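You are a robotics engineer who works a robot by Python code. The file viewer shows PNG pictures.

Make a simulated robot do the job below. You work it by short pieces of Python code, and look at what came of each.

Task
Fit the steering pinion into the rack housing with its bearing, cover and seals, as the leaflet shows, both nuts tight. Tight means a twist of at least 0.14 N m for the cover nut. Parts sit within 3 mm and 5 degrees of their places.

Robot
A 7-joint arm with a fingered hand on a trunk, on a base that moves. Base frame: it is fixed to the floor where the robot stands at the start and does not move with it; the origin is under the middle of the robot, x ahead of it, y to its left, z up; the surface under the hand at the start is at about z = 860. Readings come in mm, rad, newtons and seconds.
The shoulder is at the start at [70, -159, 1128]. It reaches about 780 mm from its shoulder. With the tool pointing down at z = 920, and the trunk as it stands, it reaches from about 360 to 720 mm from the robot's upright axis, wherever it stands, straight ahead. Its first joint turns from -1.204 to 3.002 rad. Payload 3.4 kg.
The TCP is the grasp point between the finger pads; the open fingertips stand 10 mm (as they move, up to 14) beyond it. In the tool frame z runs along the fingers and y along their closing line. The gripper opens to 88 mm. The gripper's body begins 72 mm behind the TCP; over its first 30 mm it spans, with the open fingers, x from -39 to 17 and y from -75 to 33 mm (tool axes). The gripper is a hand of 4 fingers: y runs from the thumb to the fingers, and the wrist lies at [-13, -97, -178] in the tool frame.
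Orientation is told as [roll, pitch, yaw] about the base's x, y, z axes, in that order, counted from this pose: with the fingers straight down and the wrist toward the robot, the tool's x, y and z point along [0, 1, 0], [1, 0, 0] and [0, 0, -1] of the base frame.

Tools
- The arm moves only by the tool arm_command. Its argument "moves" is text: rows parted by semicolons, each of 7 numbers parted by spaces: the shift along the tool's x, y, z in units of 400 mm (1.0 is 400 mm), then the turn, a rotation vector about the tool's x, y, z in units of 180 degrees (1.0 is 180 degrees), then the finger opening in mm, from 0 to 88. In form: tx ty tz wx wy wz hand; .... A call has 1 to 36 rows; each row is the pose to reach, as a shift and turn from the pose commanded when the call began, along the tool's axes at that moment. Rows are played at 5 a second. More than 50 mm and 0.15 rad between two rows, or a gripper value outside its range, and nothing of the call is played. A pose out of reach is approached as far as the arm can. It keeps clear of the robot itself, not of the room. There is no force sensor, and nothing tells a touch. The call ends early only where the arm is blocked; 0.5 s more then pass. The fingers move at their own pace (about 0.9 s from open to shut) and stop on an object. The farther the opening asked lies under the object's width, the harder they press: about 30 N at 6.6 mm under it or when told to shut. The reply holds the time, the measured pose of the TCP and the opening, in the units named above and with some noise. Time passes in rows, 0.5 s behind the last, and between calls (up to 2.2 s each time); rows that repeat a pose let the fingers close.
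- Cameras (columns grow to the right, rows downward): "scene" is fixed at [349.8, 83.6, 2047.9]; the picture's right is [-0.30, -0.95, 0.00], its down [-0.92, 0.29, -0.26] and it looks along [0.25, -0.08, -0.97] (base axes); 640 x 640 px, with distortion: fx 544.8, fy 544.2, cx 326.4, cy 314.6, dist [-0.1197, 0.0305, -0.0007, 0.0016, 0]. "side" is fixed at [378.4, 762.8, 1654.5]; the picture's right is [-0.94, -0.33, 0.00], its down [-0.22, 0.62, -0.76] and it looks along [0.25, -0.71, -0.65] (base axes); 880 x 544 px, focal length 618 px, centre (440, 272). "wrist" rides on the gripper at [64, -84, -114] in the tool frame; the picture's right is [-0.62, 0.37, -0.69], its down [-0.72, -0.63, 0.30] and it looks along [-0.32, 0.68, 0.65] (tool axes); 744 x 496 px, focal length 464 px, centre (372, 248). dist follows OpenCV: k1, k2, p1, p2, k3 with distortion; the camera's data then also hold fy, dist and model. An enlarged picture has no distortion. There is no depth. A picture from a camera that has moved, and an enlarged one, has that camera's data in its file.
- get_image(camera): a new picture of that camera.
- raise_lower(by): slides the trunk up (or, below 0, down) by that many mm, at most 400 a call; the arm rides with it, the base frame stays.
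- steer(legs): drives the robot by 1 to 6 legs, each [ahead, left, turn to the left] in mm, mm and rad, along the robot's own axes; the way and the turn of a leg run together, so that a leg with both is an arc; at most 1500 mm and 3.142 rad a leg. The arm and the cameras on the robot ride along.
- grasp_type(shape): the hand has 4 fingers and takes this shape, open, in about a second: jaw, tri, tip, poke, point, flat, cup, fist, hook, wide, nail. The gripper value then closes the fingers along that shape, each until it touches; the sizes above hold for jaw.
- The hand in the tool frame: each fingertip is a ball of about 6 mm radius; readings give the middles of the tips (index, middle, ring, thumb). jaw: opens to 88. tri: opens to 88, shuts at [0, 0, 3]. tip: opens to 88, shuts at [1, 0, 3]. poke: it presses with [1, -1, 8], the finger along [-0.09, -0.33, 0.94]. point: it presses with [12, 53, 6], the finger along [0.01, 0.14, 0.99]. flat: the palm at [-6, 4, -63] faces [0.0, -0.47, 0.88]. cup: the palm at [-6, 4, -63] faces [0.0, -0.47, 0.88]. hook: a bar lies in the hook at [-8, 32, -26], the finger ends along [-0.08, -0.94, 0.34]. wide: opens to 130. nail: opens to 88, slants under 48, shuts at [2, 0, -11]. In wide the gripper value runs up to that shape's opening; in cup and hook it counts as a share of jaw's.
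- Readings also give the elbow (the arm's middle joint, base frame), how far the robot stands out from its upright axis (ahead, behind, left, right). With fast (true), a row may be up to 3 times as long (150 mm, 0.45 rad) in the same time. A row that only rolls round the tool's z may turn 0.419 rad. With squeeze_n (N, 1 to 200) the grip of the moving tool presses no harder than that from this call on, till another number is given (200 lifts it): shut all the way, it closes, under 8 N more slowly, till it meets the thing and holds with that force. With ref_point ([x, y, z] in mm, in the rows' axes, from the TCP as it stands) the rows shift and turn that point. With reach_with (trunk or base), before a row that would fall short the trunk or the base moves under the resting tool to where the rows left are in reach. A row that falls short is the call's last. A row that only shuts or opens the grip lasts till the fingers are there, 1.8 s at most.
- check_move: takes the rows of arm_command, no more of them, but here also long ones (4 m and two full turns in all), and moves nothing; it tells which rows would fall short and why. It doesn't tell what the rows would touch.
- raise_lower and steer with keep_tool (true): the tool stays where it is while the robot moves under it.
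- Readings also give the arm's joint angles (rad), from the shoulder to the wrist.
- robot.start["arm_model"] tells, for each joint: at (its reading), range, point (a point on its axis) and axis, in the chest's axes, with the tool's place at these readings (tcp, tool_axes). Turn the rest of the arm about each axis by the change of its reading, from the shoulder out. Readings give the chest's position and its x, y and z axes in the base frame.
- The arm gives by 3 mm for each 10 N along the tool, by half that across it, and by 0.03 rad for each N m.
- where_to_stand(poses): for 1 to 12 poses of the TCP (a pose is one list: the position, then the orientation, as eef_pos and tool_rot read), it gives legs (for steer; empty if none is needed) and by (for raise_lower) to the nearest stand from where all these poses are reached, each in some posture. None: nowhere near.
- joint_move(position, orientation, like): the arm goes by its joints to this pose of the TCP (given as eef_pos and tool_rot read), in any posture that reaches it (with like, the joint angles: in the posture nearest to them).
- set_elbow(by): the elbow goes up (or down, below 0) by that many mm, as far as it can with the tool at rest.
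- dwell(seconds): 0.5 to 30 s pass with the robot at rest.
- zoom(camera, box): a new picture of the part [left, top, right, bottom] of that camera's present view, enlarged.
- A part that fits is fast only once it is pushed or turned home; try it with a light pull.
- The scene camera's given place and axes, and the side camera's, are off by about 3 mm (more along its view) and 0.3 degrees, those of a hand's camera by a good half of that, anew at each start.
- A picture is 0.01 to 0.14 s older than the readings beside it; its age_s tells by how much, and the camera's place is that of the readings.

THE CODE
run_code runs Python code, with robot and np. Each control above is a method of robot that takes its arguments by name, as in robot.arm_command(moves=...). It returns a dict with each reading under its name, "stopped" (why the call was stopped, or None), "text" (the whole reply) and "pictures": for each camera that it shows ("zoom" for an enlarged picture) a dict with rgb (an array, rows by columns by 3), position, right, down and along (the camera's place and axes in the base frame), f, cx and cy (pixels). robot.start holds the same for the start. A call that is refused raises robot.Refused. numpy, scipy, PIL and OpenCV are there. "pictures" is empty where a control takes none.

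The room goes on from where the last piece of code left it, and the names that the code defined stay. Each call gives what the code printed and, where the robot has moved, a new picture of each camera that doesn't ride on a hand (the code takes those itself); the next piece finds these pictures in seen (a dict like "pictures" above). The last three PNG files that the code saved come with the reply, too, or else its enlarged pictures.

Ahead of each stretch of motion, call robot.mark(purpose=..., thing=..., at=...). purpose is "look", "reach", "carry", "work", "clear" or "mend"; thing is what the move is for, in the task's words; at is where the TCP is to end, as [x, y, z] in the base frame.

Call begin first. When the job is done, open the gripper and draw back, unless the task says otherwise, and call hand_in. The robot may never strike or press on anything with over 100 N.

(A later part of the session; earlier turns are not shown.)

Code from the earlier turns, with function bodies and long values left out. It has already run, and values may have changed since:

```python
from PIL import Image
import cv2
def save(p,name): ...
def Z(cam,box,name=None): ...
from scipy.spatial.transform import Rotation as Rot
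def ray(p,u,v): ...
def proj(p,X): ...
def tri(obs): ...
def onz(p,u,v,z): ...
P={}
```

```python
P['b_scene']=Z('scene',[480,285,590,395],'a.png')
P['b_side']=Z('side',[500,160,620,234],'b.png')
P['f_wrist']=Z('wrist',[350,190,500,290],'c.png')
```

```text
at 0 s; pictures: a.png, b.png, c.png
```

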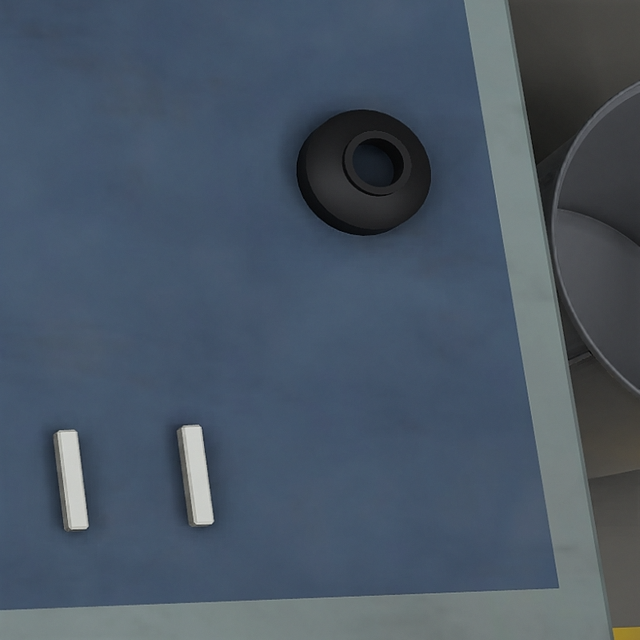

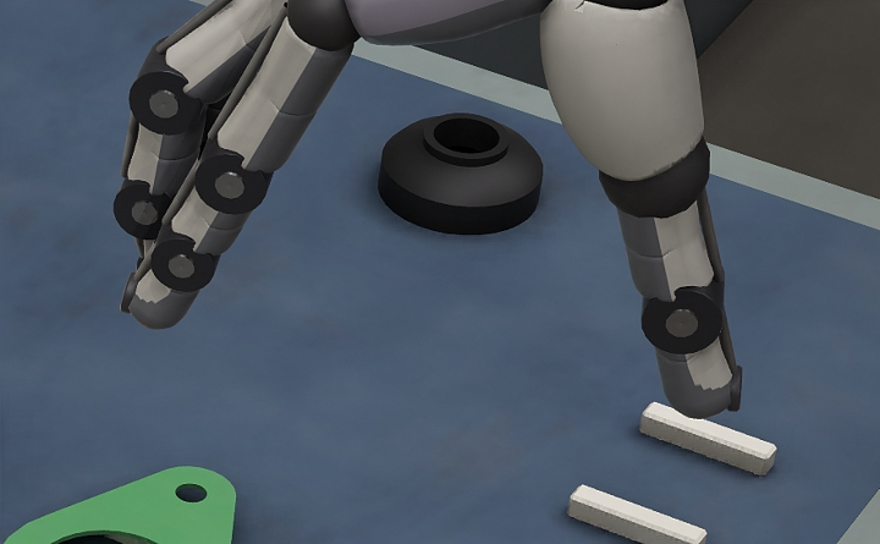

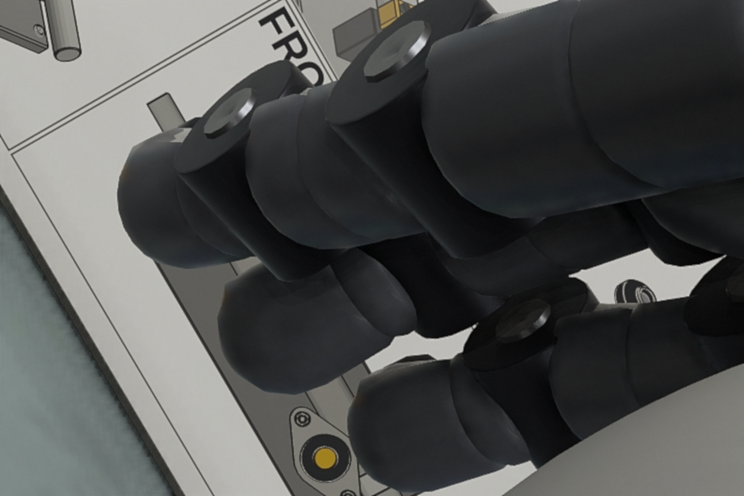

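```python
from scipy.optimize import least_squares
def camname(k): return 'scene' if 'scene' in k else ('side' if 'side' in k else 'wrist')
OBS={
'studL':[('h_scene',147,327),('h_side',261.5,333),('h_wrist',266,50),('c_scene',236,500.5),('c_wrist',383.5,324)],
'studR':[('h_scene',494.5,313.5),('h_side',499.5,94),('h_wrist',491,409),('c_scene',520.5,489.5),('g_side',324,494.5)],
'bore':[('h_scene',322.5,338),('h_side',381,284),('h_wrist',327.5,259)],
'inner':[('h_scene',323,341.5),('h_side',380.5,306),('h_wrist',315,266)],
'nutA':[('n_scene',364.5,211),('n_side',161.5,158),('n_wrist',680,270)],
'nutB':[('n_scene',464.5,373),('n_side',340,177)],
'bearing':[('n_scene',200.5,480),('n_side',289,310.5),('n_wrist',492.5,337)],
'matFR':[('n_scene',636.5,281),('n_side',352,91.5)],
'covL':[('g_scene',202,125),('g_side',162.5,321)],
'covR':[('g_scene',422,116.5),('g_side',323.5,172.5),('n_wrist',159,262.5)],
'covTop':[('g_scene',318,109.5),('g_side',246.5,205)],
'gasL':[('g_scene',217.5,340),('g_side',428.5,444.5)],
'gasR':[('g_scene',441.5,331.5),('g_side',582,286.5)],
'gasC':[('g_scene',330,335.5),('g_side',507,364)],
'wash1':[('g_scene',74.5,572.5),('w_side',508,148.5)],
'wash2':[('w_side',531.5,440.5),('w_wrist',217.5,361)],
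'scrNR':[('h_scene',549.5,520),('w_side',341.5,362.5),('w_wrist',411,110)],
'cap':[('c_scene',253,80),('c_side',226,190),('c_wrist',634,246)],
'shim':[('c_scene',521,220.5),('h_wrist',492.5,307)],
'clF':[('c_scene',96.5,347),('c_side',487,310),('c_wrist',371,103)],
'clN':[('c_scene',97,517),('c_side',722.5,429),('c_wrist',156,181)],
'cl2F':[('l_scene',363,181),('l_side',288,67),],
'cl2N':[('l_scene',355.5,362),('l_side',454.5,169)],
'scrNL':[('l_scene',352,530),('l_side',538,487)],
'boot':[('b_scene',378,162),('b_side',466.5,134.5)],
'pinTop':[('p_scene',305,179),('p_side',398.5,43)],
'seal':[('p_scene',435.5,377),('p_side',467,348)],
}
LEVEL=[['studL','studR'],['nutA','nutB'],['covL','covR'],['gasL','gasR','gasC'],['wash1','wash2'],['scrNR','scrNL'],['clF','clN','cl2F','cl2N']]
R0=np.array([[0,1,0],[1,0,0],[0,0,-1.]]).T
def Rof(rpy): return Rot.from_euler('xyz',rpy).as_matrix()@R0
def rpyof(R): return Rot.from_matrix(R@R0.T).as_euler('xyz')
def corr(p,cam,c):
    q=dict(p);Rm=np.stack([p['right'],p['down'],p['along']],1)
    U,_,Vt=np.linalg.svd(Rm);Rm=U@Vt
    Rn=Rm@Rot.from_rotvec(c[3:]).as_matrix()
    q['position']=p['position']+Rm@c[:3]
    q['right'],q['down'],q['along']=Rn.T
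    return q
# fingertips seen in the side camera (known from the readings)
s=robot.start;Rs=Rof(s['tool_rot']);tips=np.array(s['eef_pos'])+np.array(s['fingertips'])@Rs.T
print(tips, proj(P['b_side'],tips), proj(P['f_wrist'],tips))
def bundle():
    names=list(OBS)
    X0=np.array([tri([(P[k],u,v) for k,u,v in OBS[n]])[0] for n in names])
    def res(x):
        C={'scene':x[0:6],'side':x[6:12],'wrist':x[12:18]};X=dict(zip(names,x[18:].reshape(-1,3)))
        Q={k:corr(P[k],camname(k),C[camname(k)]) for k in {o[0] for n in names for o in OBS[n]}}
        r=[]
        for n in names:
            for k,u,v in OBS[n]: r+=list((proj(Q[k],X[n])-[u,v])/1.2)
        for g in LEVEL:
            for n in g[1:]: r.append((X[n][2]-X[g[0]][2])/0.2)
        for c,sp,sr in (('scene',3,.3),('side',3,.3),('wrist',1.8,.2)):
            r+=list(C[c][:3]/np.array([sp*.7,sp*.7,sp*1.5]))+list(C[c][3:]/np.radians(sr))
        return np.array(r)
    so=least_squares(res,np.r_[np.zeros(18),X0.ravel()],x_scale='jac')
    x=so.x
    return {'scene':x[0:6],'side':x[6:12],'wrist':x[12:18]},dict(zip(names,x[18:].reshape(-1,3))),so
C,X,so=bundle()
for c in C: print(c,C[c][:3],np.degrees(C[c][3:]))
for n in X: print(n,X[n],[np.round(proj(corr(P[k],0,C[camname(k)]),X[n])-[u,v],1).tolist() for k,u,v in OBS[n]])
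print(proj(corr(P['b_side'],0,C['side']),tips), proj(corr(P['f_wrist'],0,C['wrist']),tips))
```

```text
[[ 502.31   67.61 1179.67]
 [ 503.08   53.41 1178.32]
 [ 503.05   39.   1181.88]
 [ 403.7    63.4  1180.45]] [[174.32 301.8 ]
 [187.47 266.44]
 [207.04 210.36]
 [716.22 388.67]] [[ 176.17  245.16]
 [ 271.66  366.48]
 [ 404.18  474.18]
 [-421.2  1461.12]]
scene [-2.51 -1.79  0.12] [ 0.16 -0.16 -0.04]
side [ 0.86 -0.91 -0.56] [-0.04  0.07  0.03]
wrist [-0.29  0.82 -0.1 ] [0.06 0.13 0.12]
studL [ 584.29   98.35 1017.49] [[-1.1, -0.3], [0.3, 0.6], [0.3, 0.0], [0.1, -0.4], [0.1, 0.8]]
studR [ 559.26    6.64 1017.43] [[-0.5, -0.1], [-0.6, 0.1], [-0.4, -0.3], [0.3, -0.2], [1.1, -0.9]]
bore [571.39  52.73 996.23] [[-0.5, -0.5], [1.0, 0.9], [1.0, -0.2]]
inner [571.54  52.6  989.91] [[0.0, -0.0], [-0.0, -0.0], [-0.1, 0.0]]
nutA [ 767.66 -517.78  874.95] [[-0.2, -0.1], [0.0, 0.5], [0.6, 0.1]]
nutB [ 707.91 -525.94  874.96] [[0.2, 0.3], [-0.4, 0.0]]
bearing [ 698.12 -433.09  880.14] [[0.1, -0.1], [0.3, -0.2], [-0.2, -0.2]]
matFR [ 722.19 -591.91  869.27] [[0.0, 0.1], [-0.1, -0.0]]
covL [ 667.06 -216.06  882.85] [[-0.1, 0.0], [0.1, -0.1]]
covR [ 642.21 -307.7   882.86] [[0.5, -0.1], [0.2, -0.2], [-0.4, -0.3]]
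covTop [ 654.58 -261.32  898.47] [[-0.0, -0.1], [0.1, 0.0]]
gasL [ 576.52 -191.34  877.32] [[0.2, 0.0], [-0.1, 0.2]]
gasR [ 551.62 -282.82  877.32] [[0.0, -0.1], [0.1, 0.1]]
gasC [ 564.08 -237.15  877.3 ] [[-0.2, 0.1], [0.0, -0.3]]
wash1 [ 502.02 -102.54  868.88] [[0.4, 0.1], [-0.2, 0.3]]
wash2 [473.21  -3.42 868.86] [[0.2, -0.3], [-0.1, -0.2]]
scrNR [520.29  -0.32 882.62] [[-0.1, -0.7], [-0.0, -0.5], [-0.6, 0.2]]
cap [767.47  47.28 899.55] [[-0.4, 0.1], [0.2, 0.5], [0.8, 0.1]]
shim [691.16 -37.36 869.22] [[0.1, 0.0], [-0.0, -0.1]]
clF [662.51 130.42 970.79] [[0.1, 0.2], [0.1, 0.5], [0.5, -0.2]]
clN [603.43 146.57 970.8 ] [[0.8, 0.2], [-0.9, -0.7], [-1.0, 0.2]]
cl2F [711.9  311.79 970.77] [[-0.2, 0.2], [-0.0, -0.3]]
cl2N [652.69 327.95 970.79] [[0.3, 0.5], [-0.5, -0.2]]
scrNL [619.3  362.53 882.63] [[0.3, 0.4], [-0.3, -0.0]]
boot [ 510.63 -477.83  889.87] [[0.1, 0.3], [-0.3, -0.1]]
pinTop [ 766.58 -246.57 1055.07] [[-0.1, -0.1], [0.2, 0.1]]
seal [ 768.37 -320.7   877.33] [[0.2, 0.4], [-0.5, -0.2]]
[[163.26 303.33]
 [176.44 267.92]
 [196.02 211.82]
 [704.47 390.01]] [[ 174.18  237.54]
 [ 269.76  358.89]
 [ 402.37  466.33]
 [-418.73 1449.35]]
at 0 s; pictures: none, as the robot has not moved
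```

```python
def Q(k): return corr(P[k],0,C[camname(k)])
def rad_at(q,c,u,v):
    w=onz(q,u,v,c[2]);return np.linalg.norm((w-c)[:2])
def z_on_axis(q,c,u,v,r=0):
    # height at which the ray passes the near side (r>0) of a vertical cylinder about c
    o,d=ray(q,u,v);dh=d[:2];t=((c[:2]-o[:2])@dh)/(dh@dh)-r/np.linalg.norm(dh)
    return (o+d*t)[2]
def dia(q,c,u0,u1): return abs(u1-u0)*((c-q['position'])@q['along'])/q['f']
def circ(c,r,n=72,R=np.eye(3)):
    a=np.linspace(0,2*np.pi,n+1);return np.asarray(c)+r*np.stack([np.cos(a),np.sin(a),0*a],1)@R.T
def draw(q,curves,name,scale=1,crop=None):
    im=q['rgb'].copy();off=np.zeros(2)
    if crop is not None:
        im=im[crop[1]:crop[3],crop[0]:crop[2]].copy();off=np.array(crop[:2],float)
    if scale!=1: im=cv2.resize(im,None,fx=scale,fy=scale,interpolation=cv2.INTER_CUBIC)
    cols=[(255,0,0),(0,255,0),(0,200,255),(255,255,0),(255,0,255),(255,128,0)]
    for i,cv in enumerate(curves):
        cv=np.atleast_2d(cv);pts=(proj(q,cv)-off)*scale-0.5
        if len(cv)==1: cv2.drawMarker(im,tuple(np.round(pts[0]).astype(int).tolist()),cols[i%6],cv2.MARKER_CROSS,12,1)
        else: cv2.polylines(im,[np.round(pts*16).astype(np.int32)],False,cols[i%6],1,cv2.LINE_AA,4)
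    Image.fromarray(im).save(name)
q=Q('p_side');c=X['pinTop']
print('spline d',dia(q,c-[0,0,20],375.5,424),'journal d',dia(q,c-[0,0,80],377,429.5),'collar d',dia(q,c-[0,0,110],372.5,436.5),'holder',dia(q,c-[0,0,150],350,463.5))
print('step z',z_on_axis(q,c,402,203,10),'collar top',z_on_axis(q,c,404,328,12.5),'collar bot',z_on_axis(q,c,404,349,12.5),'holder top',z_on_axis(q,c,406,409,23),'holder bot',z_on_axis(q,c,407,501,23))
q=Q('n_scene');print('bearing',rad_at(q,X['bearing'],269,481),rad_at(q,X['bearing'],132.5,479),rad_at(q,X['bearing'],235,481),rad_at(q,X['bearing'],166,479))
print('nutA',[ (onz(q,u,v,X['nutA'][2])-X['nutA']) for u,v in [(355,192),(378,194),(387.5,213),(375,230),(351,228),(341,209)]])
print('nutB',[ (onz(q,u,v,X['nutB'][2])-X['nutB']) for u,v in [(460,352),(482,360),(487.5,381),(469,394),(446,386),(441,365)]])
q=Q('h_scene');print('bore',rad_at(q,X['bore'],247,340),rad_at(q,X['bore'],398,336),'inner',rad_at(q,X['inner'],277,343),rad_at(q,X['inner'],369,340))
q=Q('p_scene');print('seal',rad_at(q,X['seal'],382,378),rad_at(q,X['seal'],489.5,376),rad_at(q,X['seal'],402,378),rad_at(q,X['seal'],469,376))
q=Q('c_scene');print('shim',rad_at(q,X['shim'],470,221),rad_at(q,X['shim'],572,220),rad_at(q,X['shim'],494,221),rad_at(q,X['shim'],548,220),'cap',rad_at(q,X['cap'],220.5,81),rad_at(q,X['cap'],286,79))
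q=Q('g_scene');print('gasket hole',rad_at(q,X['gasC'],279,337),rad_at(q,X['gasC'],381,334),'half width',rad_at(q,X['gasC'],328,262),rad_at(q,X['gasC'],333,411),'len',rad_at(q,X['gasC'],187.5,341),'holes',rad_at(q,X['gasL'],207,340))
print('cover top',rad_at(q,X['covTop'],266.5,110),rad_at(q,X['covTop'],370,108),'wash',rad_at(q,X['wash1'],56,573),rad_at(q,X['wash1'],65,573))
q=Q('g_side');c=X['covTop'];print('boss d',dia(q,c-[0,0,10],163.5,328),'top d',dia(q,c,178,315.5),'boss top z',z_on_axis(q,c,246,265,26),'boss bot',z_on_axis(q,c,246,293,26))
q=Q('b_side');c=X['boot'];print('boot d',dia(q,c-[0,0,15],378,543),dia(q,c,423.5,509.5),dia(q,c,433.5,499.5),'z',z_on_axis(q,c,460,206,26),z_on_axis(q,c,459,234.5,26))
q=Q('c_side');c=X['cap'];print('cap bottom',z_on_axis(q,c,236,320,12.5))
# table edges
q=Q('w_side');print('edge',onz(q,640,543,867.5),onz(q,879,222,867.5))
```

```text
spline d 17.456849943395902 journal d 19.502808908438634 collar d 24.144357534721713 holder 43.69223388656429
step z 995.1865257842788 collar top 942.3666182733334 collar bot 932.9291045589923 holder top 912.8067196440388 holder bot 869.5676198460754
bearing 20.71757931196621 20.606826274928885 10.416912068305267 10.453812816794049
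nutA [array([ 6.84,  0.26, -0.  ]), array([ 4.05, -6.29, -0.  ]), array([-2.81, -6.58, -0.  ]), array([-6.98, -0.64, -0.  ]), array([-4.11,  6.18, -0.  ]), array([ 2.79,  6.64, -0.  ])]
nutB [array([ 6.97, -1.41,  0.  ]), array([ 2.48, -6.8 ,  0.  ]), array([-4.47, -5.65,  0.  ]), array([-6.75,  1.46,  0.  ]), array([-2.18,  7.13,  0.  ]), array([4.73, 5.85, 0.  ])]
bore 20.888580781060003 21.137439730519084 inner 12.880943961166611 12.87479938503108
seal 15.932248605671155 15.99860416429543 10.000240082306595 9.921142045135776
shim 19.952638705437945 19.902096097125128 10.576500586674408 10.526516684252835 cap 12.382251325607983 12.86801594168962
gasket hole 21.485558800839318 21.68457262297342 half width 32.34843934258671 32.63849891627479 len 60.23988563935605 holes 4.517917093390035
cover top 21.828174325461962 22.094923553302117 wash 7.8736073032087575 4.129079835001767
boss d 51.14790565030041 top d 42.53799865203428 boss top z 894.6444923706104 boss bot 884.0207203196038
boot d 51.99813738758352 26.916030661497285 20.65648864719559 z 880.0955546047996 869.7452449255018
cap bottom 867.6779383777282
edge [442.03  19.46 867.5 ] [ 407.62 -108.24  867.5 ]
at 0 s; pictures: none, as the robot has not moved
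```

```python
P['t_side']=Z('side',[440,190,880,544],'a.png')
P['t_scene']=Z('scene',[250,370,590,640],'b.png')
for k in ('t_side','t_scene'): print(P[k]['rgb'].shape,P[k]['f'])
poses=[[767,-247,1030,0,0,0],[571,53,1190,0,0,0],[698,-433,874,.5,0,-.27],[691,-37,872,0,0,.9],[571,53,996,.5,0,-.27],[473,-3,870,0,0,0],[768,-518,870,0,0,-.27],[768,-321,872,.5,0,-.27],[511,-478,875,.5,0,-.27],[767,47,890,0,0,.5],[584,98,1010,-.3,0,-.9],[559,7,1010,0,0,.5]]
r=robot.where_to_stand(poses=poses);print(r['text'])
```

```text
(544, 880, 3) 950.5
(640, 640, 3) 962.8
legs: [[225.0, -150.0, 0.0], [0.0, 0.0, 0.524]]
by: 0.0
at 0 s; pictures: scene, side, a.png, b.png
```

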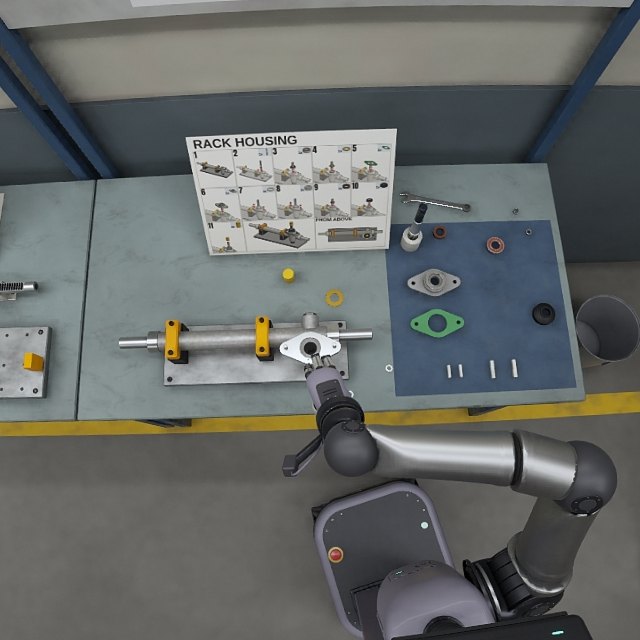

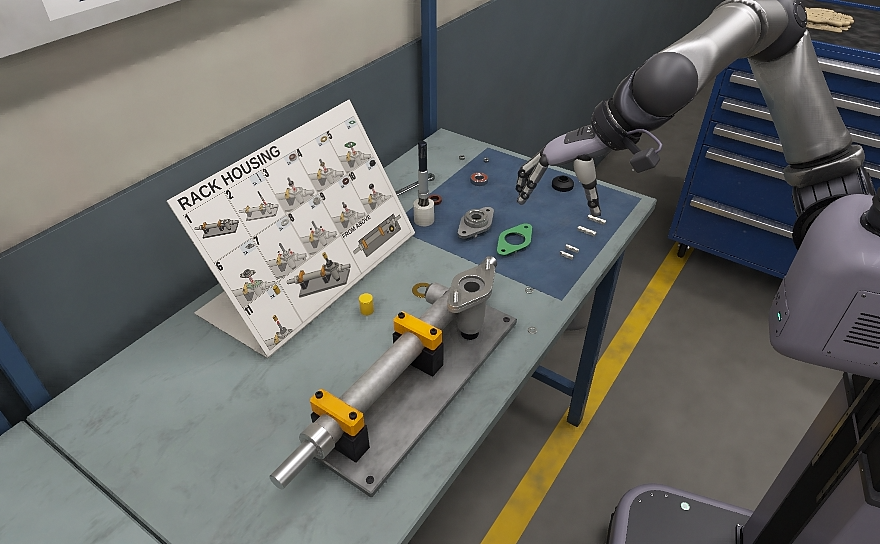

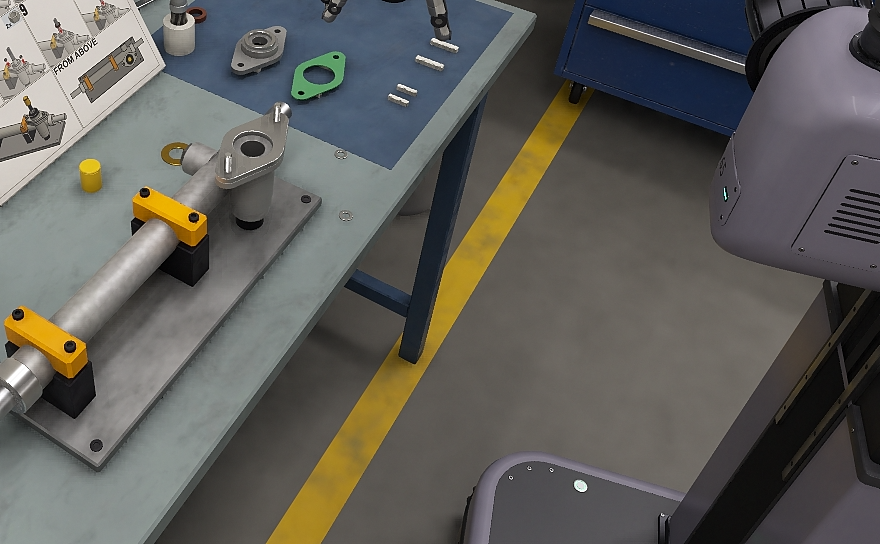

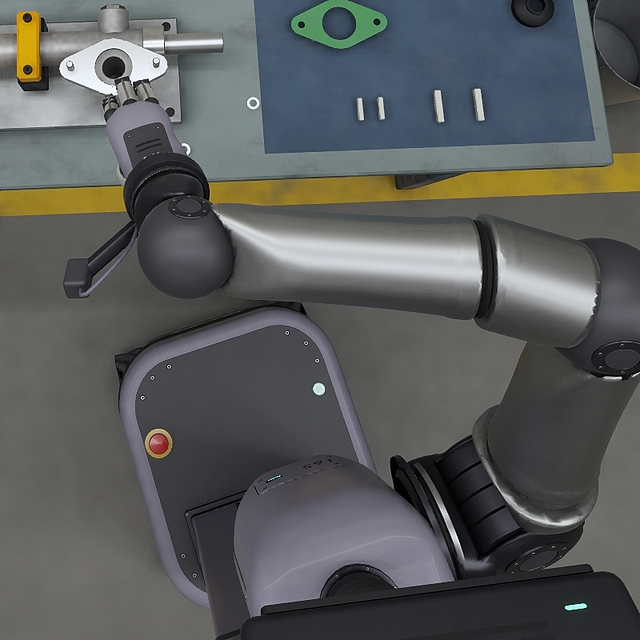

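```python
qs,qd=Q('t_scene'),Q('t_side')
print('light',tri([(qs,319,389),(qd,580,486)]))
print('chest led',tri([(qs,273.5,478),(qd,725,194)]))
print('leg foot',onz(qd,416,363,0),onz(qd,399,356,0),onz(qs,397,188,0))
for uv in [(116,358),(302,305),(200,320),(120,420)]: print('base',onz(qs,*uv,120),onz(qs,*uv,220))
print('chest bottom', z_on_axis(qd,np.array([0,0,0.]),860,284,90))
print('table corner',onz(qs,612,163,867.5))
AM=robot.start['arm_model'];q0=np.array(AM['at']);JP=np.array(AM['point']);JA=np.array(AM['axis']);JA/=np.linalg.norm(JA,axis=1)[:,None];JR=np.array(AM['range'])
T0=np.array(AM['tcp']);RT0=np.array(AM['tool_axes']).T
def rodr(a,t):
    K=np.array([[0,-a[2],a[1]],[a[2],0,-a[0]],[-a[1],a[0],0]]);return np.eye(3)+np.sin(t)*K+(1-np.cos(t))*K@K
def fk(q):
    R=np.eye(3);t=np.zeros(3);ps=[];ax=[]
    for i in range(7):
        ps.append(R@JP[i]+t);ax.append(R@JA[i])
        Ri=rodr(JA[i],q[i]-q0[i]);t=R@(JP[i]-Ri@JP[i])+t;R=R@Ri
    return R@T0+t,R@RT0,np.array(ps),np.array(ax)
qm=JR.mean(1);qh=(JR[:,1]-JR[:,0])/2
def ik(p,R,q,it=80,center=0.15):
    q=q.copy()
    for k in range(it):
        x,Rx,ps,ax=fk(q)
        e=np.r_[(p-x)/300,Rot.from_matrix(R@Rx.T).as_rotvec()]
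        J=np.vstack([np.cross(ax,x-ps).T/300,ax.T])
        Ji=J.T@np.linalg.inv(J@J.T+1e-3*np.eye(6))
        dq=Ji@e+(np.eye(7)-Ji@J)@(-(center if k<it-10 else 0)*((q-qm)/qh)**3)
        n=np.abs(dq).max()
        if n>.3: dq*=.3/n
        q=np.clip(q+dq,JR[:,0],JR[:,1])
    x,Rx,ps,ax=fk(q)
    return q,np.linalg.norm(p-x)+300*Rot.from_matrix(R@Rx.T).magnitude(),ps
def Rz(a): return Rot.from_euler('z',a).as_matrix()
def ikw(pose,stand,q=q0):
    c=np.array([stand[0],stand[1],1128+stand[3]]);Rb=Rz(stand[2])
    q,e,ps=ik(Rb.T@(np.array(pose[:3])-c),Rb.T@Rof(pose[3:]),q)
    return q,e,ps@Rb.T+c
names=['pin','above','bearing','shim','seat','wash2','nutA','seal','boot','cap','studL','studR']
for stand in ([200,-50,-.27,0],[200,-50,-.27,-80],[170,-40,0,-80],[200,-100,0,-80],[180,-60,0,0]):
    print(stand)
    for n,ps_ in zip(names,poses):
        q,e,ps=ikw(ps_,stand);print('  ',n,q,round(e,1),'margin',round(float(np.min(np.minimum(q-JR[:,0],JR[:,1]-q))),2),'elbow',ps[3].round())
```

```text
light (array([  71.9 , -143.34,  261.34]), [0.36, 0.36])
chest led (array([ 132.37,   25.73, 1042.64]), [0.2, 0.2])
leg foot [ 347.89 -483.01    0.  ] [ 384.23 -488.6     0.  ] [ 351.89 -469.19    0.  ]
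base [215.73 185.29 120.  ] [222.81 180.11 220.  ]
base [ 200.41 -182.44  120.  ] [ 208.28 -168.55  220.  ]
base [233.02  12.4  120.  ] [239.2   16.19 220.  ]
base [109.56 210.08 120.  ] [122.15 203.62 220.  ]
chest bottom 1029.3259074759399
table corner [ 301.54 -494.5   867.5 ]
[200, -50, -0.27, 0]
   pin [ 2.    0.56  1.22  1.52  1.51  0.98 -2.38] 0.0 margin 0.62 elbow [ 415. -405. 1223.]
   above [ 2.42  0.01  1.66  1.63  1.79  1.49 -1.71] 0.0 margin 0.41 elbow [ 408. -244. 1340.]
   bearing [ 1.35  1.14  1.54  1.47  1.8   0.57 -2.82] 0.0 margin 0.18 elbow [ 294. -491. 1096.]
   shim [ 1.68  0.28  1.19  1.62  1.51  0.58 -2.9 ] 0.0 margin 0.1 elbow [ 477. -344. 1149.]
   seat [ 2.07  0.09  1.35  2.21  1.02  1.18 -0.62] 0.0 margin 0.3 elbow [ 466. -286. 1257.]
   wash2 [ 1.88 -0.12  1.14  2.37  0.94  1.45 -0.78] 0.0 margin 0.14 elbow [ 496. -235. 1202.]
   nutA [ 1.55  0.76  1.28  0.95  1.59  0.68 -2.89] 0.0 margin 0.12 elbow [ 392. -447. 1117.]
   seal [ 1.6   0.8   1.18  1.44  1.56  0.41 -2.29] 0.0 margin 0.71 elbow [ 382. -454. 1124.]
   boot [ 2.3   1.92  0.69  1.9   1.76  0.8  -3.  ] 27.0 margin 0.0 elbow [ 111. -469. 1060.]
   cap [ 1.64 -0.14  1.25  1.14  1.37  0.76 -2.45] 0.0 margin 0.26 elbow [ 506. -229. 1139.]
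   studL [ 2.   -0.4   1.44  1.04  1.71  2.01 -1.05] 176.3 margin 0.0 elbow [ 478. -151. 1228.]
   studR [ 2.13  0.27  1.37  2.19  1.34  0.99 -1.81] 0.0 margin 0.32 elbow [ 442. -330. 1270.]
[200, -50, -0.27, -80]
   pin [ 2.06  0.53  1.36  1.4   1.61  1.15 -2.51] 0.0 margin 0.5 elbow [ 413. -395. 1163.]
   above [ 2.52 -0.04  1.73  1.35  1.88  1.61 -1.91] 0.0 margin 0.36 elbow [ 388. -225. 1277.]
   bearing [ 1.59  1.18  1.46  1.53  1.82  0.72 -2.73] 0.0 margin 0.27 elbow [ 286. -495. 1049.]
   shim [ 1.72  0.34  1.4   1.66  1.59  0.8  -2.95] 0.0 margin 0.05 elbow [ 469. -356. 1084.]
   seat [ 2.22  0.17  1.5   2.15  1.31  1.17 -0.8 ] 0.0 margin 0.36 elbow [ 436. -299. 1217.]
   wash2 [ 2.16 -0.01  1.36  2.42  1.26  1.36 -0.89] 0.0 margin 0.09 elbow [ 460. -253. 1200.]
   nutA [ 1.71  0.8   1.29  1.01  1.6   0.84 -2.89] 0.0 margin 0.11 elbow [ 383. -452. 1071.]
   seal [ 1.71  0.86  1.29  1.51  1.6   0.61 -2.3 ] 0.0 margin 0.7 elbow [ 368. -462. 1069.]
   boot [ 2.08  1.88  1.1   1.96  1.83  0.94 -2.97] 0.0 margin 0.03 elbow [ 108. -473. 1008.]
   cap [ 1.76 -0.11  1.38  1.17  1.47  0.89 -2.52] 0.0 margin 0.29 elbow [ 502. -236. 1096.]
   studL [ 2.29 -0.4   1.43  0.91  1.92  2.01 -1.22] 181.1 margin 0.0 elbow [ 442. -140. 1208.]
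   studR [ 2.18  0.32  1.57  2.09  1.59  1.12 -2.01] 0.0 margin 0.42 elbow [ 425. -338. 1207.]
[170, -40, 0, -80]
   pin [ 2.13  0.86  1.27  1.47  1.55  1.2  -2.53] 0.0 margin 0.47 elbow [ 415. -393. 1149.]
   above [ 2.5   0.21  1.58  1.47  1.84  1.66 -1.87] 0.0 margin 0.34 elbow [ 406. -229. 1273.]
   bearing [ 1.8   1.5   1.24  1.51  1.9   0.73 -2.84] 0.0 margin 0.16 elbow [ 287. -475. 1051.]
   shim [ 1.78  0.69  1.31  1.76  1.59  0.78 -2.95] 0.0 margin 0.05 elbow [ 469. -355. 1090.]
   seat [ 2.25  0.47  1.36  2.25  1.29  1.22 -0.8 ] 0.0 margin 0.26 elbow [ 447. -301. 1208.]
   wash2 [ 2.22  0.26  1.18  2.51  1.25  1.35 -0.84] 8.9 margin 0.0 elbow [ 467. -245. 1207.]
   nutA [ 1.76  1.12  1.25  1.    1.61  0.85 -2.96] 0.0 margin 0.04 elbow [ 386. -437. 1067.]
   seal [ 1.76  1.2   1.24  1.53  1.63  0.63 -2.38] 0.0 margin 0.62 elbow [ 365. -449. 1064.]
   boot [ 2.08  2.19  1.26  1.9   1.77  1.11 -3.  ] 9.7 margin 0.0 elbow [ 122. -442.  972.]
   cap [ 1.83  0.25  1.25  1.32  1.48  0.85 -2.45] 0.0 margin 0.55 elbow [ 510. -240. 1111.]
   studL [ 2.25 -0.37  1.22  1.04  1.99  2.01 -1.18] 1.8 margin 0.0 elbow [ 441.  -71. 1197.]
   studR [ 2.22  0.63  1.45  2.18  1.57  1.18 -2.01] 0.0 margin 0.33 elbow [ 434. -341. 1192.]
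[200, -100, 0, -80]
   pin [ 2.18  0.82  1.25  1.64  1.52  1.23 -2.31] 0.0 margin 0.7 elbow [ 446. -444. 1162.]
   above [ 2.53  0.02  1.62  1.35  1.87  1.69 -1.79] 0.0 margin 0.31 elbow [ 429. -236. 1279.]
   bearing [ 1.9   1.61  1.17  1.83  1.62  0.72 -2.51] 0.0 margin 0.5 elbow [ 288. -539. 1043.]
   shim [ 1.89  0.53  1.2   1.82  1.51  0.71 -2.67] 0.0 margin 0.33 elbow [ 514. -377. 1119.]
   seat [ 2.27  0.23  1.42  2.16  1.34  1.28 -0.66] 0.0 margin 0.35 elbow [ 486. -295. 1224.]
   wash2 [ 2.2  -0.    1.32  2.38  1.37  1.41 -0.74] 0.0 margin 0.13 elbow [ 500. -229. 1206.]
   nutA [ 1.98  1.24  1.03  1.42  1.41  0.86 -2.6 ] 0.0 margin 0.4 elbow [ 380. -515. 1080.]
   seal [ 1.95  1.21  1.03  1.79  1.35  0.6  -1.98] 0.0 margin 0.72 elbow [ 389. -511. 1080.]
   boot [ 1.91  2.33  1.35  2.19  1.75  1.01 -2.91] 0.0 margin 0.09 elbow [ 108. -480.  985.]
   cap [ 1.84  0.11  1.26  1.32  1.43  0.89 -2.29] 0.0 margin 0.51 elbow [ 542. -261. 1115.]
   studL [ 2.24 -0.4   1.25  0.8   2.01  2.01 -1.18] 139.8 margin 0.0 elbow [ 469. -124. 1194.]
   studR [ 2.24  0.41  1.5   2.13  1.57  1.21 -1.82] 0.0 margin 0.38 elbow [ 481. -343. 1213.]
[180, -60, 0, 0]
   pin [ 2.09  0.9   1.12  1.65  1.43  1.03 -2.33] 0.0 margin 0.67 elbow [ 424. -421. 1214.]
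   above [ 2.42  0.21  1.53  1.71  1.77  1.55 -1.65] 0.0 margin 0.46 elbow [ 434. -249. 1338.]
   bearing [ 1.59  1.48  1.21  1.57  1.91  0.48 -2.86] 0.0 margin 0.14 elbow [ 301. -494. 1120.]
   shim [ 1.86  0.53  0.95  1.75  1.49  0.45 -2.74] 0.0 margin 0.26 elbow [ 497. -338. 1185.]
   seat [ 2.13  0.32  1.22  2.29  1.03  1.22 -0.54] 0.0 margin 0.22 elbow [ 487. -280. 1265.]
   wash2 [ 1.98  0.04  1.03  2.43  0.99  1.42 -0.63] 0.0 margin 0.08 elbow [ 513. -205. 1226.]
   nutA [ 1.67  1.13  1.12  1.11  1.56  0.64 -2.8 ] 0.0 margin 0.2 elbow [ 393. -460. 1130.]
   seal [ 1.78  1.13  0.95  1.56  1.5   0.35 -2.18] 0.0 margin 0.82 elbow [ 391. -461. 1141.]
   boot [ 2.12  2.29  1.02  1.94  1.69  0.94 -3.  ] 37.9 margin 0.0 elbow [ 116. -445. 1029.]
   cap [ 1.75  0.16  1.1   1.31  1.36  0.7  -2.28] 0.0 margin 0.56 elbow [ 528. -236. 1166.]
   studL [ 2.03 -0.4   1.25  1.08  1.85  1.97 -1.02] 13.8 margin 0.0 elbow [ 475.  -84. 1230.]
   studR [ 2.17  0.52  1.26  2.28  1.32  1.05 -1.75] 0.0 margin 0.23 elbow [ 466. -333. 1267.]
at 0 s; pictures: none, as the robot has not moved
```

```python
import time
PS=[[767,-247,1030,0,0,0],[571,53,1190,0,0,0],[571,53,1120,.5,0,-.27],[571,53,996,.5,0,-.27],[698,-433,874,.5,0,-.5],[691,-37,872,0,0,.7],[564,-237,877,.4,0,-.27],[473,-3,865,0,0,0.2],[502,-103,865,0,0,0],[768,-518,865,0,0,-.6],[768,-321,872,.5,0,-.4],[511,-478,875,.5,0,-.9],[767,47,890,0,0,.5],
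    [584,98,1005,-.3,0,-.6],[584,98,1005,-.3,0,.6],[559,7,1005,0.1,0,.6],[559,7,1005,0.1,0,-.6]]
def evals(stand,verbose=False):
    ms=[]
    for p_ in PS:
        c=np.array([stand[0],stand[1],1128+stand[3]]);Rb=Rz(stand[2])
        q,e,ps=ik(Rb.T@(np.array(p_[:3])-c),Rb.T@Rof(p_[3:]),np.array([2.05,.5,1.3,1.7,1.5,1.1,-1.8]),it=30,center=.25)
        m=float(np.min(np.minimum(q-JR[:,0],JR[:,1]-q)))-e/100;ms.append(m)
        if verbose: print(p_,q,round(e,1),round(m,2),(ps@Rb.T+c)[3].round())
    return np.array(ms)
t0=time.time();out=[]
for x in (150,190,230):
  for y in (-110,-50,10):
    for h in (-.3,0,.3):
      for dz in (0,-80):
        if .966*x-.26*y>245: continue
        ms=evals([x,y,h,dz]);out.append((round(ms.min(),2),round(np.sort(ms)[:4].mean(),2),x,y,h,dz,int(ms.argmin())))
for o in sorted(out,reverse=True)[:10]: print(o)
print(time.time()-t0)
```

```text
(np.float64(-0.19), np.float64(0.02), 150, -50, 0, 0, 8)
(np.float64(-0.37), np.float64(-0.11), 190, 10, -0.3, 0, 8)
(np.float64(-0.43), np.float64(-0.18), 150, 10, -0.3, -80, 9)
(np.float64(-0.49), np.float64(-0.19), 150, 10, -0.3, 0, 9)
(np.float64(-0.64), np.float64(-0.13), 150, -50, 0, -80, 8)
(np.float64(-0.66), np.float64(-0.26), 150, -110, 0.3, 0, 8)
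(np.float64(-0.7), np.float64(-0.22), 150, 10, 0, 0, 8)
(np.float64(-0.85), np.float64(-0.3), 190, 10, -0.3, -80, 8)
(np.float64(-0.92), np.float64(-0.38), 190, -110, 0, 0, 13)
(np.float64(-1.12), np.float64(-0.32), 190, -50, 0, 0, 8)
24.742541074752808
at 0 s; pictures: none, as the robot has not moved
```

```python
qn=np.array([2.05,.5,1.3,1.7,1.5,1.1,-1.8])
def marg(p_,stand,it=30):
    c=np.array([stand[0],stand[1],1128+stand[3]]);Rb=Rz(stand[2])
    q,e,ps=ik(Rb.T@(np.array(p_[:3])-c),Rb.T@Rof(p_[3:]),qn,it=it,center=.25)
    return float(np.min(np.minimum(q-JR[:,0],JR[:,1]-q)))-e/100 if q[3]>.45 else -e/100
items={'pin':([767,-247,1030],0),'above':([571,53,1190],0),'seatHi':([571,53,1125],.5),'seat':([571,53,996],.5),'bearing':([698,-433,874],.5),'shim':([691,-37,862],0),'gasket':([564,-237,877],.4),'w2':([473,-3,860],0),'w1':([502,-103,860],0),'nutA':([768,-518,860],0),'nutB':([708,-526,860],0),'seal':([768,-321,872],.5),'boot':([511,-478,875],.5),'cap':([767,47,890],0),'studL':([584,98,1000],-.3),'studR':([559,7,1000],0.1)}
yaws=np.radians([-75,-60,-45,-30,-15,0,15,30,45,60])
for stand in ([170,-60,0,0],[190,-60,-.15,-30],[180,-100,0.1,0]):
    print(stand,'   ',np.degrees(yaws))
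    for n,(p_,t) in items.items(): print('%8s'%n,np.array([marg(p_+[t,0,y],stand) for y in yaws]))
```

```text
[170, -60, 0, 0]     [-75. -60. -45. -30. -15.   0.  15.  30.  45.  60.]
     pin [ 0.42  0.53  0.64  0.76  0.85  0.65  0.26 -0.47 -1.71 -2.9 ]
   above [-0.19 -0.    0.12  0.24  0.35  0.47  0.57  0.67  0.55  0.24]
  seatHi [0.21 0.33 0.46 0.45 0.39 0.38 0.43 0.52 0.57 0.24]
    seat [0.21 0.32 0.41 0.31 0.25 0.24 0.29 0.38 0.52 0.16]
 bearing [ 0.64  0.65  0.71  0.83  0.11 -1.19 -2.26 -3.67 -4.34 -4.98]
    shim [ 0.33  0.39  0.47  0.55  0.64  0.72  0.71  0.73  0.58 -0.53]
  gasket [ 0.06 -0.11 -0.33 -0.2   0.03  0.13  0.25 -0.56 -1.81 -2.55]
      w2 [0.25 0.24 0.26 0.29 0.19 0.11 0.05 0.03 0.03 0.07]
      w1 [ 0.34  0.25  0.15  0.06 -0.09 -0.46 -0.63 -0.53 -0.18  0.05]
    nutA [ 0.85  0.99  1.04  0.66  0.14 -1.37 -3.52 -4.85 -5.65 -6.82]
    nutB [ 0.88  1.01  1.06  0.79  0.29 -0.98 -2.73 -4.43 -5.69 -6.19]
    seal [ 0.84  0.79  0.8   0.88  0.74  0.02 -1.27 -2.76 -3.78 -4.51]
    boot [ 0.13  0.2   0.31  0.35 -0.36 -1.27 -2.06 -2.88 -4.58 -5.08]
     cap [-1.19 -1.53  0.09  0.23  0.34  0.42  0.49  0.55  0.11 -1.33]
   studL [-0.9  -0.42 -0.06  0.06  0.13  0.22  0.31  0.41  0.5   0.55]
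   studR [0.28 0.36 0.45 0.41 0.33 0.27 0.24 0.25 0.3  0.33]
[190, -60, -0.15, -30]     [-75. -60. -45. -30. -15.   0.  15.  30.  45.  60.]
     pin [ 0.37  0.49  0.62  0.74  0.85  0.61  0.24 -0.46 -1.65 -2.84]
   above [-0.72 -0.07  0.08  0.2   0.33  0.45  0.54  0.6   0.49  0.19]
  seatHi [0.18 0.31 0.44 0.54 0.49 0.48 0.52 0.61 0.57 0.24]
    seat [0.1  0.21 0.33 0.36 0.3  0.29 0.34 0.43 0.56 0.19]
 bearing [ 0.61  0.62  0.68  0.79  0.23 -0.72 -1.82 -3.08 -4.35 -5.  ]
    shim [ 0.18  0.25  0.33  0.41  0.5   0.58  0.65  0.68  0.44 -0.52]
  gasket [ 0.04 -0.25 -0.52 -0.43  0.    0.1   0.22 -0.28 -1.35 -2.07]
      w2 [0.12 0.12 0.15 0.19 0.2  0.11 0.05 0.02 0.03 0.06]
      w1 [ 0.35  0.25  0.15  0.06 -0.13 -0.53 -0.74 -0.66 -0.31  0.03]
    nutA [ 0.86  1.01  1.02  0.66  0.18 -1.13 -2.98 -4.6  -5.47 -6.19]
    nutB [ 0.84  0.97  1.03  0.79  0.31 -0.76 -2.38 -3.93 -5.44 -5.96]
    seal [ 0.82  0.77  0.78  0.85  0.77  0.1  -1.   -2.39 -3.7  -4.29]
    boot [ 0.08  0.15  0.25  0.39 -0.12 -1.01 -1.89 -3.43 -4.02 -4.48]
     cap [-2.79 -2.47 -0.74  0.06  0.17  0.27  0.34  0.4   0.09 -1.33]
   studL [-1.98 -1.52 -1.07 -0.6  -0.06  0.08  0.18  0.28  0.37  0.46]
   studR [0.22 0.29 0.36 0.45 0.39 0.33 0.3  0.31 0.36 0.31]
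[180, -100, 0.1, 0]     [-75. -60. -45. -30. -15.   0.  15.  30.  45.  60.]
     pin [ 0.39  0.49  0.58  0.68  0.78  0.78  0.42  0.02 -1.19 -2.34]
   above [-0.34 -0.05  0.07  0.19  0.31  0.43  0.54  0.64  0.65  0.35]
  seatHi [0.16 0.29 0.41 0.49 0.42 0.39 0.42 0.49 0.61 0.35]
    seat [0.18 0.28 0.39 0.35 0.28 0.25 0.28 0.36 0.48 0.29]
 bearing [ 0.48  0.49  0.54  0.64  0.38 -0.98 -2.23 -2.97 -4.   -4.8 ]
    shim [0.35 0.4  0.47 0.55 0.64 0.69 0.66 0.67 0.72 0.08]
  gasket [ 0.01 -0.55 -0.95 -1.   -0.63  0.    0.11  0.06 -1.32 -2.31]
      w2 [0.22 0.21 0.22 0.25 0.26 0.17 0.1  0.06 0.05 0.07]
      w1 [ 0.37  0.27  0.18  0.08  0.   -0.46 -0.77 -0.83 -0.6  -0.14]
    nutA [ 0.85  0.98  1.07  0.9   0.44 -0.48 -2.28 -4.02 -5.43 -5.97]
    nutB [ 0.75  0.86  0.88  0.89  0.48 -0.2  -2.14 -3.75 -5.04 -6.04]
    seal [ 0.71  0.65  0.65  0.71  0.82  0.22 -0.78 -1.95 -3.36 -4.49]
    boot [-0.07  0.06  0.16  0.26 -0.21 -1.09 -1.81 -2.48 -3.15 -4.62]
     cap [-1.09 -0.62  0.12  0.25  0.36  0.45  0.52  0.58  0.29 -0.77]
   studL [-1.17 -0.66 -0.2   0.03  0.11  0.19  0.28  0.38  0.48  0.56]
   studR [0.25 0.33 0.42 0.46 0.36 0.29 0.25 0.24 0.28 0.34]
at 0 s; pictures: none, as the robot has not moved
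```

```python
for stand in ([145,-40,0,0],[140,-40,0.12,20],[125,-30,0,0]):
    print(stand,'   ',np.degrees(yaws))
    for n,(p_,t) in items.items(): print('%8s'%n,np.array([marg(p_+[t,0,y],stand) for y in yaws]))
```

```text
[145, -40, 0, 0]     [-75. -60. -45. -30. -15.   0.  15.  30.  45.  60.]
     pin [ 0.43  0.56  0.68  0.8   0.87  0.52  0.13 -0.9  -2.18 -3.56]
   above [-0.14  0.02  0.14  0.26  0.38  0.49  0.59  0.68  0.45  0.14]
  seatHi [0.24 0.36 0.49 0.46 0.41 0.42 0.48 0.58 0.46 0.14]
    seat [0.28 0.39 0.41 0.32 0.27 0.28 0.34 0.45 0.44 0.05]
 bearing [ 0.78  0.8   0.87  0.75 -0.08 -1.4  -2.78 -3.99 -4.89 -5.65]
    shim [ 0.36  0.43  0.51  0.59  0.68  0.76  0.79  0.81  0.28 -1.1 ]
  gasket [ 0.13  0.07  0.05  0.07  0.14  0.25  0.24 -0.97 -2.06 -2.74]
      w2 [0.32 0.32 0.35 0.27 0.18 0.11 0.06 0.05 0.06 0.11]
      w1 [ 0.37  0.27  0.17  0.09  0.02 -0.13 -0.19  0.    0.06  0.13]
    nutA [-0.    0.65  0.75  0.4  -0.42 -2.67 -3.83 -5.03 -5.79 -6.77]
    nutB [ 0.93  1.08  1.03  0.63  0.09 -1.56 -3.46 -4.6  -6.03 -6.52]
    seal [ 0.93  0.93  0.96  1.04  0.48 -0.37 -1.87 -3.49 -4.01 -4.83]
    boot [ 0.25  0.32  0.43  0.31 -0.45 -1.4  -2.26 -4.15 -4.76 -5.56]
     cap [-1.21 -1.51  0.07  0.24  0.35  0.44  0.51  0.45 -0.2  -1.91]
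   studL [-0.66 -0.1   0.05  0.12  0.2   0.28  0.38  0.48  0.57  0.58]
   studR [0.3  0.39 0.48 0.43 0.35 0.3  0.28 0.31 0.36 0.19]
[140, -40, 0.12, 20]     [-75. -60. -45. -30. -15.   0.  15.  30.  45.  60.]
     pin [ 0.46  0.57  0.67  0.79  0.87  0.55  0.15 -0.86 -2.15 -3.43]
   above [-0.05  0.06  0.17  0.28  0.38  0.49  0.59  0.66  0.51  0.19]
  seatHi [0.25 0.36 0.45 0.36 0.31 0.32 0.38 0.48 0.48 0.15]
    seat [0.38 0.47 0.34 0.25 0.2  0.21 0.27 0.38 0.46 0.04]
 bearing [ 0.77  0.79  0.87  0.69 -0.57 -1.96 -3.15 -4.16 -4.99 -5.48]
    shim [ 0.47  0.56  0.63  0.71  0.79  0.74  0.73  0.77  0.43 -1.03]
  gasket [ 0.11  0.05  0.04  0.07  0.14  0.25  0.17 -1.15 -2.48 -3.2 ]
      w2 [0.42 0.41 0.34 0.24 0.15 0.08 0.04 0.02 0.04 0.09]
      w1 [ 0.33  0.24  0.14  0.06 -0.01 -0.28 -0.33 -0.13  0.04  0.11]
    nutA [ 0.48  0.71  0.79  0.41 -0.49 -2.83 -3.9  -5.34 -6.32 -7.24]
    nutB [ 0.97  1.11  1.04  0.64  0.06 -1.82 -3.82 -5.2  -5.91 -7.11]
    seal [ 0.93  0.91  0.93  1.02  0.44 -0.53 -2.01 -3.21 -4.48 -4.72]
    boot [ 0.28  0.35  0.39  0.2  -0.71 -1.65 -2.49 -3.35 -5.31 -6.07]
     cap [-0.41 -0.05  0.29  0.41  0.51  0.59  0.66  0.56  0.01 -1.71]
   studL [-0.04  0.08  0.19  0.25  0.32  0.4   0.49  0.58  0.52  0.49]
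   studR [0.34 0.42 0.45 0.35 0.27 0.22 0.21 0.23 0.29 0.22]
[125, -30, 0, 0]     [-75. -60. -45. -30. -15.   0.  15.  30.  45.  60.]
     pin [ 0.43  0.57  0.7   0.83  0.78  0.43  0.03 -1.22 -2.59 -4.34]
   above [-0.14  0.04  0.16  0.28  0.39  0.51  0.61  0.68  0.38  0.07]
  seatHi [0.26 0.38 0.51 0.49 0.45 0.47 0.54 0.65 0.39 0.07]
    seat [ 0.32  0.43  0.44  0.35  0.32  0.33  0.4   0.52  0.35 -0.07]
 bearing [ 0.9   0.91  0.99  0.61 -0.25 -1.63 -3.18 -3.73 -5.04 -5.24]
    shim [ 0.35  0.43  0.51  0.6   0.69  0.76  0.81  0.79  0.11 -1.48]
  gasket [ 0.2   0.14  0.12  0.15  0.23  0.34  0.15 -1.15 -2.14 -2.82]
      w2 [0.36 0.37 0.39 0.29 0.2  0.14 0.09 0.09 0.11 0.17]
      w1 [0.41 0.31 0.22 0.13 0.07 0.03 0.03 0.07 0.13 0.21]
    nutA [-0.28 -0.07 -0.   -0.   -1.31 -2.84 -4.17 -5.   -6.36 -7.22]
    nutB [ 0.82  0.95  0.92  0.5  -0.16 -2.05 -4.09 -4.94 -6.19 -7.11]
    seal [ 0.98  1.05  1.08  1.17  0.34 -0.7  -2.64 -3.61 -4.44 -5.25]
    boot [ 0.33  0.4   0.51  0.3  -0.49 -1.48 -2.52 -4.23 -4.96 -5.59]
     cap [-1.17 -0.87 -0.58  0.21  0.34  0.43  0.5   0.31 -0.68 -2.54]
   studL [-0.73 -0.05  0.06  0.14  0.22  0.32  0.41  0.51  0.6   0.52]
   studR [0.31 0.4  0.5  0.46 0.39 0.34 0.34 0.36 0.43 0.09]
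at 0 s; pictures: none, as the robot has not moved
```

```python
from scipy.spatial.transform import Slerp
from scipy.ndimage import gaussian_filter1d
S={'p':None,'R':None,'g':88.,'r':None}
LOG=[]
def note_r(r,sync=False):
    S['r']=r;LOG.append({k:v for k,v in r.items() if k not in('pictures',)})
    if sync: S['p']=np.array(r['eef_pos'],float);S['R']=Rof(r['tool_rot'])
def show(r=None):
    r=r or S['r']
    print('t',r['t'],'pos',np.array(r['eef_pos']),'rpy deg',np.degrees(r['tool_rot']),'w',r['gripper_width'],'stopped',r['stopped'],'| err',np.array(r['eef_pos'])-S['p'],np.degrees(Rot.from_matrix(Rof(r['tool_rot'])@S['R'].T).as_rotvec()))
    print('   tips',r['fingertips'],'q',r['joint angles'])
def RR(roll=0,yaw=0,pitch=0): return Rof(np.radians([roll,pitch,yaw]))
def rowtext(poses):
    out=[]
    for p,R,g in poses:
        t=S['R'].T@(np.array(p)-S['p'])/400;w=Rot.from_matrix(S['R'].T@R).as_rotvec()/np.pi
        out.append(' '.join('%.6f'%v for v in np.r_[t,w])+' %.2f'%g)
    return '; '.join(out)
def play(poses,quiet=False,**kw):
    for i in range(0,len(poses),36):
        ch=poses[i:i+36]
        r=robot.arm_command(moves=rowtext(ch),**kw)
        S['p'],S['R'],S['g']=np.array(ch[-1][0],float),ch[-1][1],ch[-1][2]
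        note_r(r)
        if r['stopped']:
            print('STOPPED',r['text']);show(r);note_r(r,True);return r
    if not quiet: show(r)
    return r
def path(wps,step=42,rstep=.125,blend=1.0,ease=1.5):
    # wps: (p,R or None,g or None[,step for this stretch]); corners are rounded, ends eased
    Ps=[S['p']];Rs=[S['R']];Gs=[S['g']];T=[0.]
    for w in wps:
        p=np.array(w[0],float);R=w[1] if w[1] is not None else Rs[-1];g=w[2] if w[2] is not None else Gs[-1];st=w[3] if len(w)>3 else step
        T.append(T[-1]+max(np.linalg.norm(p-Ps[-1])/st,Rot.from_matrix(Rs[-1].T@R).magnitude()/rstep,.05));Ps.append(p);Rs.append(R);Gs.append(g)
    T=np.array(T);dt=.02;half=max(blend,ease)/2
    tt=np.arange(-half-1,T[-1]+half+1,dt);tc=np.clip(tt,0,T[-1])
    Pd=np.stack([np.interp(tc,T,np.array(Ps)[:,i]) for i in range(3)],1);Gd=np.interp(tc,T,Gs)
    Wd=(Rot.from_matrix(Rs[0]).inv()*Slerp(T,Rot.from_matrix(np.array(Rs)))(tc)).as_rotvec()
    from scipy.ndimage import uniform_filter1d
    D=uniform_filter1d(np.c_[Pd,Wd,Gd],int(2*half/dt)|1,axis=0,mode='nearest')
    n=int(np.ceil(T[-1]+2*half-.3));ts=np.linspace(-half,T[-1]+half,n+1)[1:]
    out=[]
    for t in ts:
        d=np.array([np.interp(t,tt,D[:,i]) for i in range(7)]);out.append((d[:3],Rs[0]@Rot.from_rotvec(d[3:6]).as_matrix(),float(np.clip(d[6],0,130))))
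    out[-1]=(Ps[-1],Rs[-1],Gs[-1])
    return out
def check(poses):
    for i in range(0,len(poses),36): print(robot.check_move(moves=rowtext(poses[i:i+36]))['text'])
def go(wps,hold=0,step=42,rstep=.125,ease=1.5,**kw):
    ps=path(wps,step=step,rstep=rstep,ease=ease);return play(ps+[ps[-1]]*hold,**kw)
def grip(g,hold=0,**kw): return play([(S['p'],S['R'],g)]*(1+hold),**kw)
def mark(purpose,thing,at): robot.mark(purpose=purpose,thing=thing,at=[round(float(v),1) for v in at])
mark('reach','steering pinion',[587,56,1181])
r=robot.steer(legs=[[140,-45,0.08]]);note_r(r,True);print(r['text'])
P['w1_wrist']=robot.get_image(camera='wrist')['pictures']['wrist'];save(P['w1_wrist'],'a.png')
```

```text
t: 1.8
eef_pos: [588.6, 58.9, 1181.1]
tool_rot: [0.001, 0.003, 0.076]
gripper_width: 87.7
shape: jaw
fingertips: [[5.0, 49.1, 1.7], [-9.2, 49.9, 3.0], [-23.6, 49.9, -0.6], [0.6, -49.5, 1.0]]
joint angles: [2.55, 0.293, 1.23, 1.681, 1.873, 1.307, -1.847]
elbow: [387.9, -234.1, 1350.4]
trunk travel left (down, up): [-750.0, 90.0]
robot x, y, heading: [141.6, -44.3, 0.077]
stands out: [518.0, 258.0, 262.0, 280.0]
chest position: [141.9, -41.1, 1126.8]
chest axes: [[0.9969, 0.0786, -0.0015], [-0.0786, 0.9969, 0.0009], [0.0016, -0.0008, 1.0]]
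at 2 s; pictures: scene, side, a.png
```

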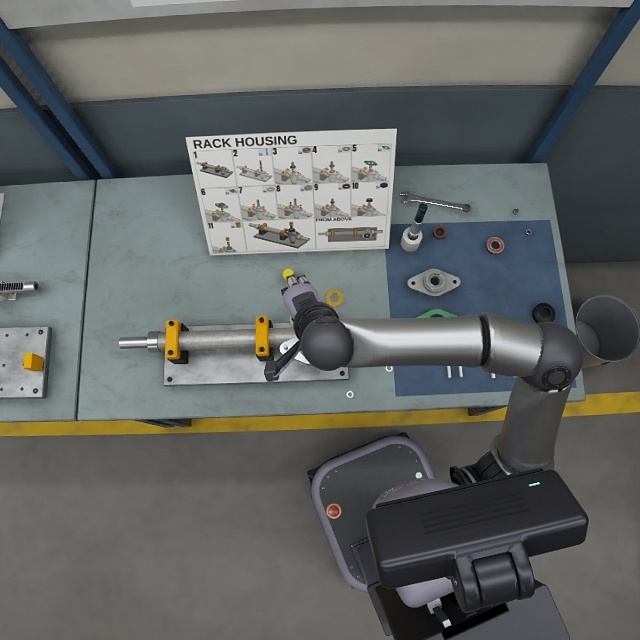

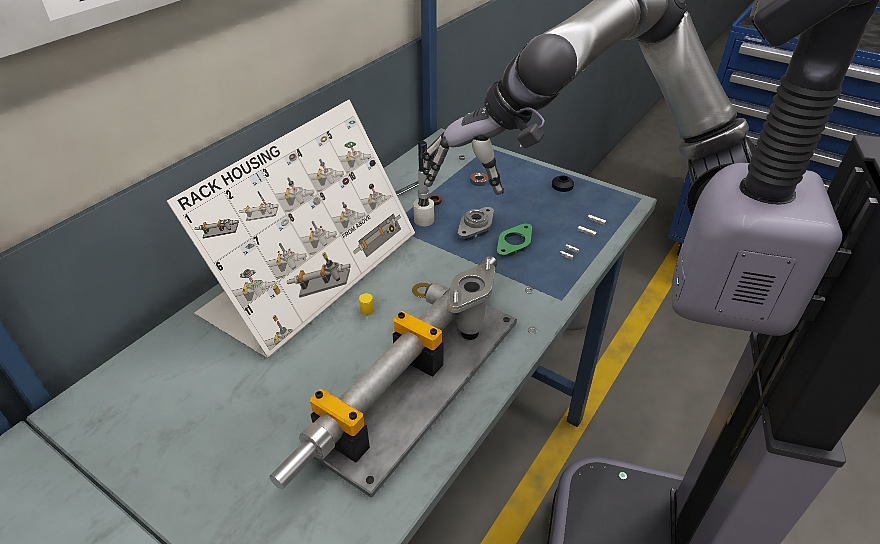

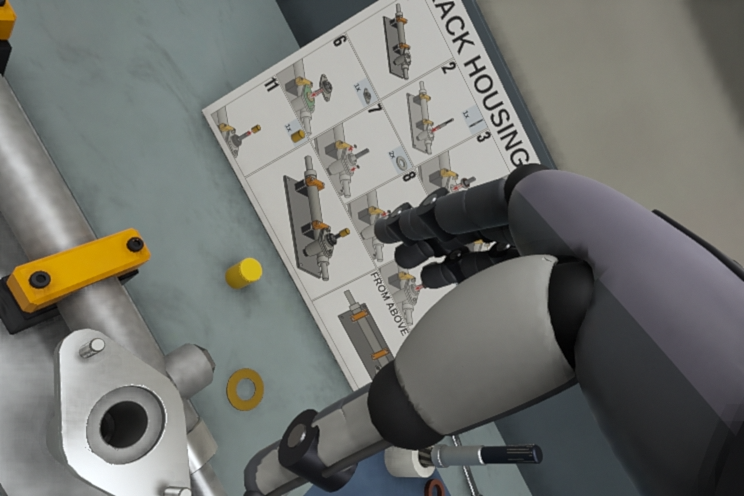

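```python
P['a1_wrist']=Z('wrist',[0,310,279,496],'a.png')
P['b1_wrist']=Z('wrist',[0,190,279,376],'b.png')
P['c1_wrist']=Z('wrist',[375,376,555,496],'c.png')
for k in ('a1_wrist','b1_wrist','c1_wrist'):
    q=Q(k);print(k,{n:proj(q,X[n]).round(1).tolist() for n in X if (0<proj(q,X[n])).all() and (proj(q,X[n])<[744,496]).all()})
```

```text
a1_wrist {'studL': [254.1, 101.6], 'bore': [334.8, 313.0], 'inner': [325.7, 314.4], 'shim': [652.9, 216.5]}
b1_wrist {'studL': [254.1, 421.6], 'cap': [667.5, 215.6], 'clF': [357.7, 147.5], 'clN': [100.1, 243.0]}
c1_wrist {'pinTop': [675.9, 331.9], 'seal': [254.1, 491.1]}
at 2 s; pictures: a.png, b.png, c.png
```

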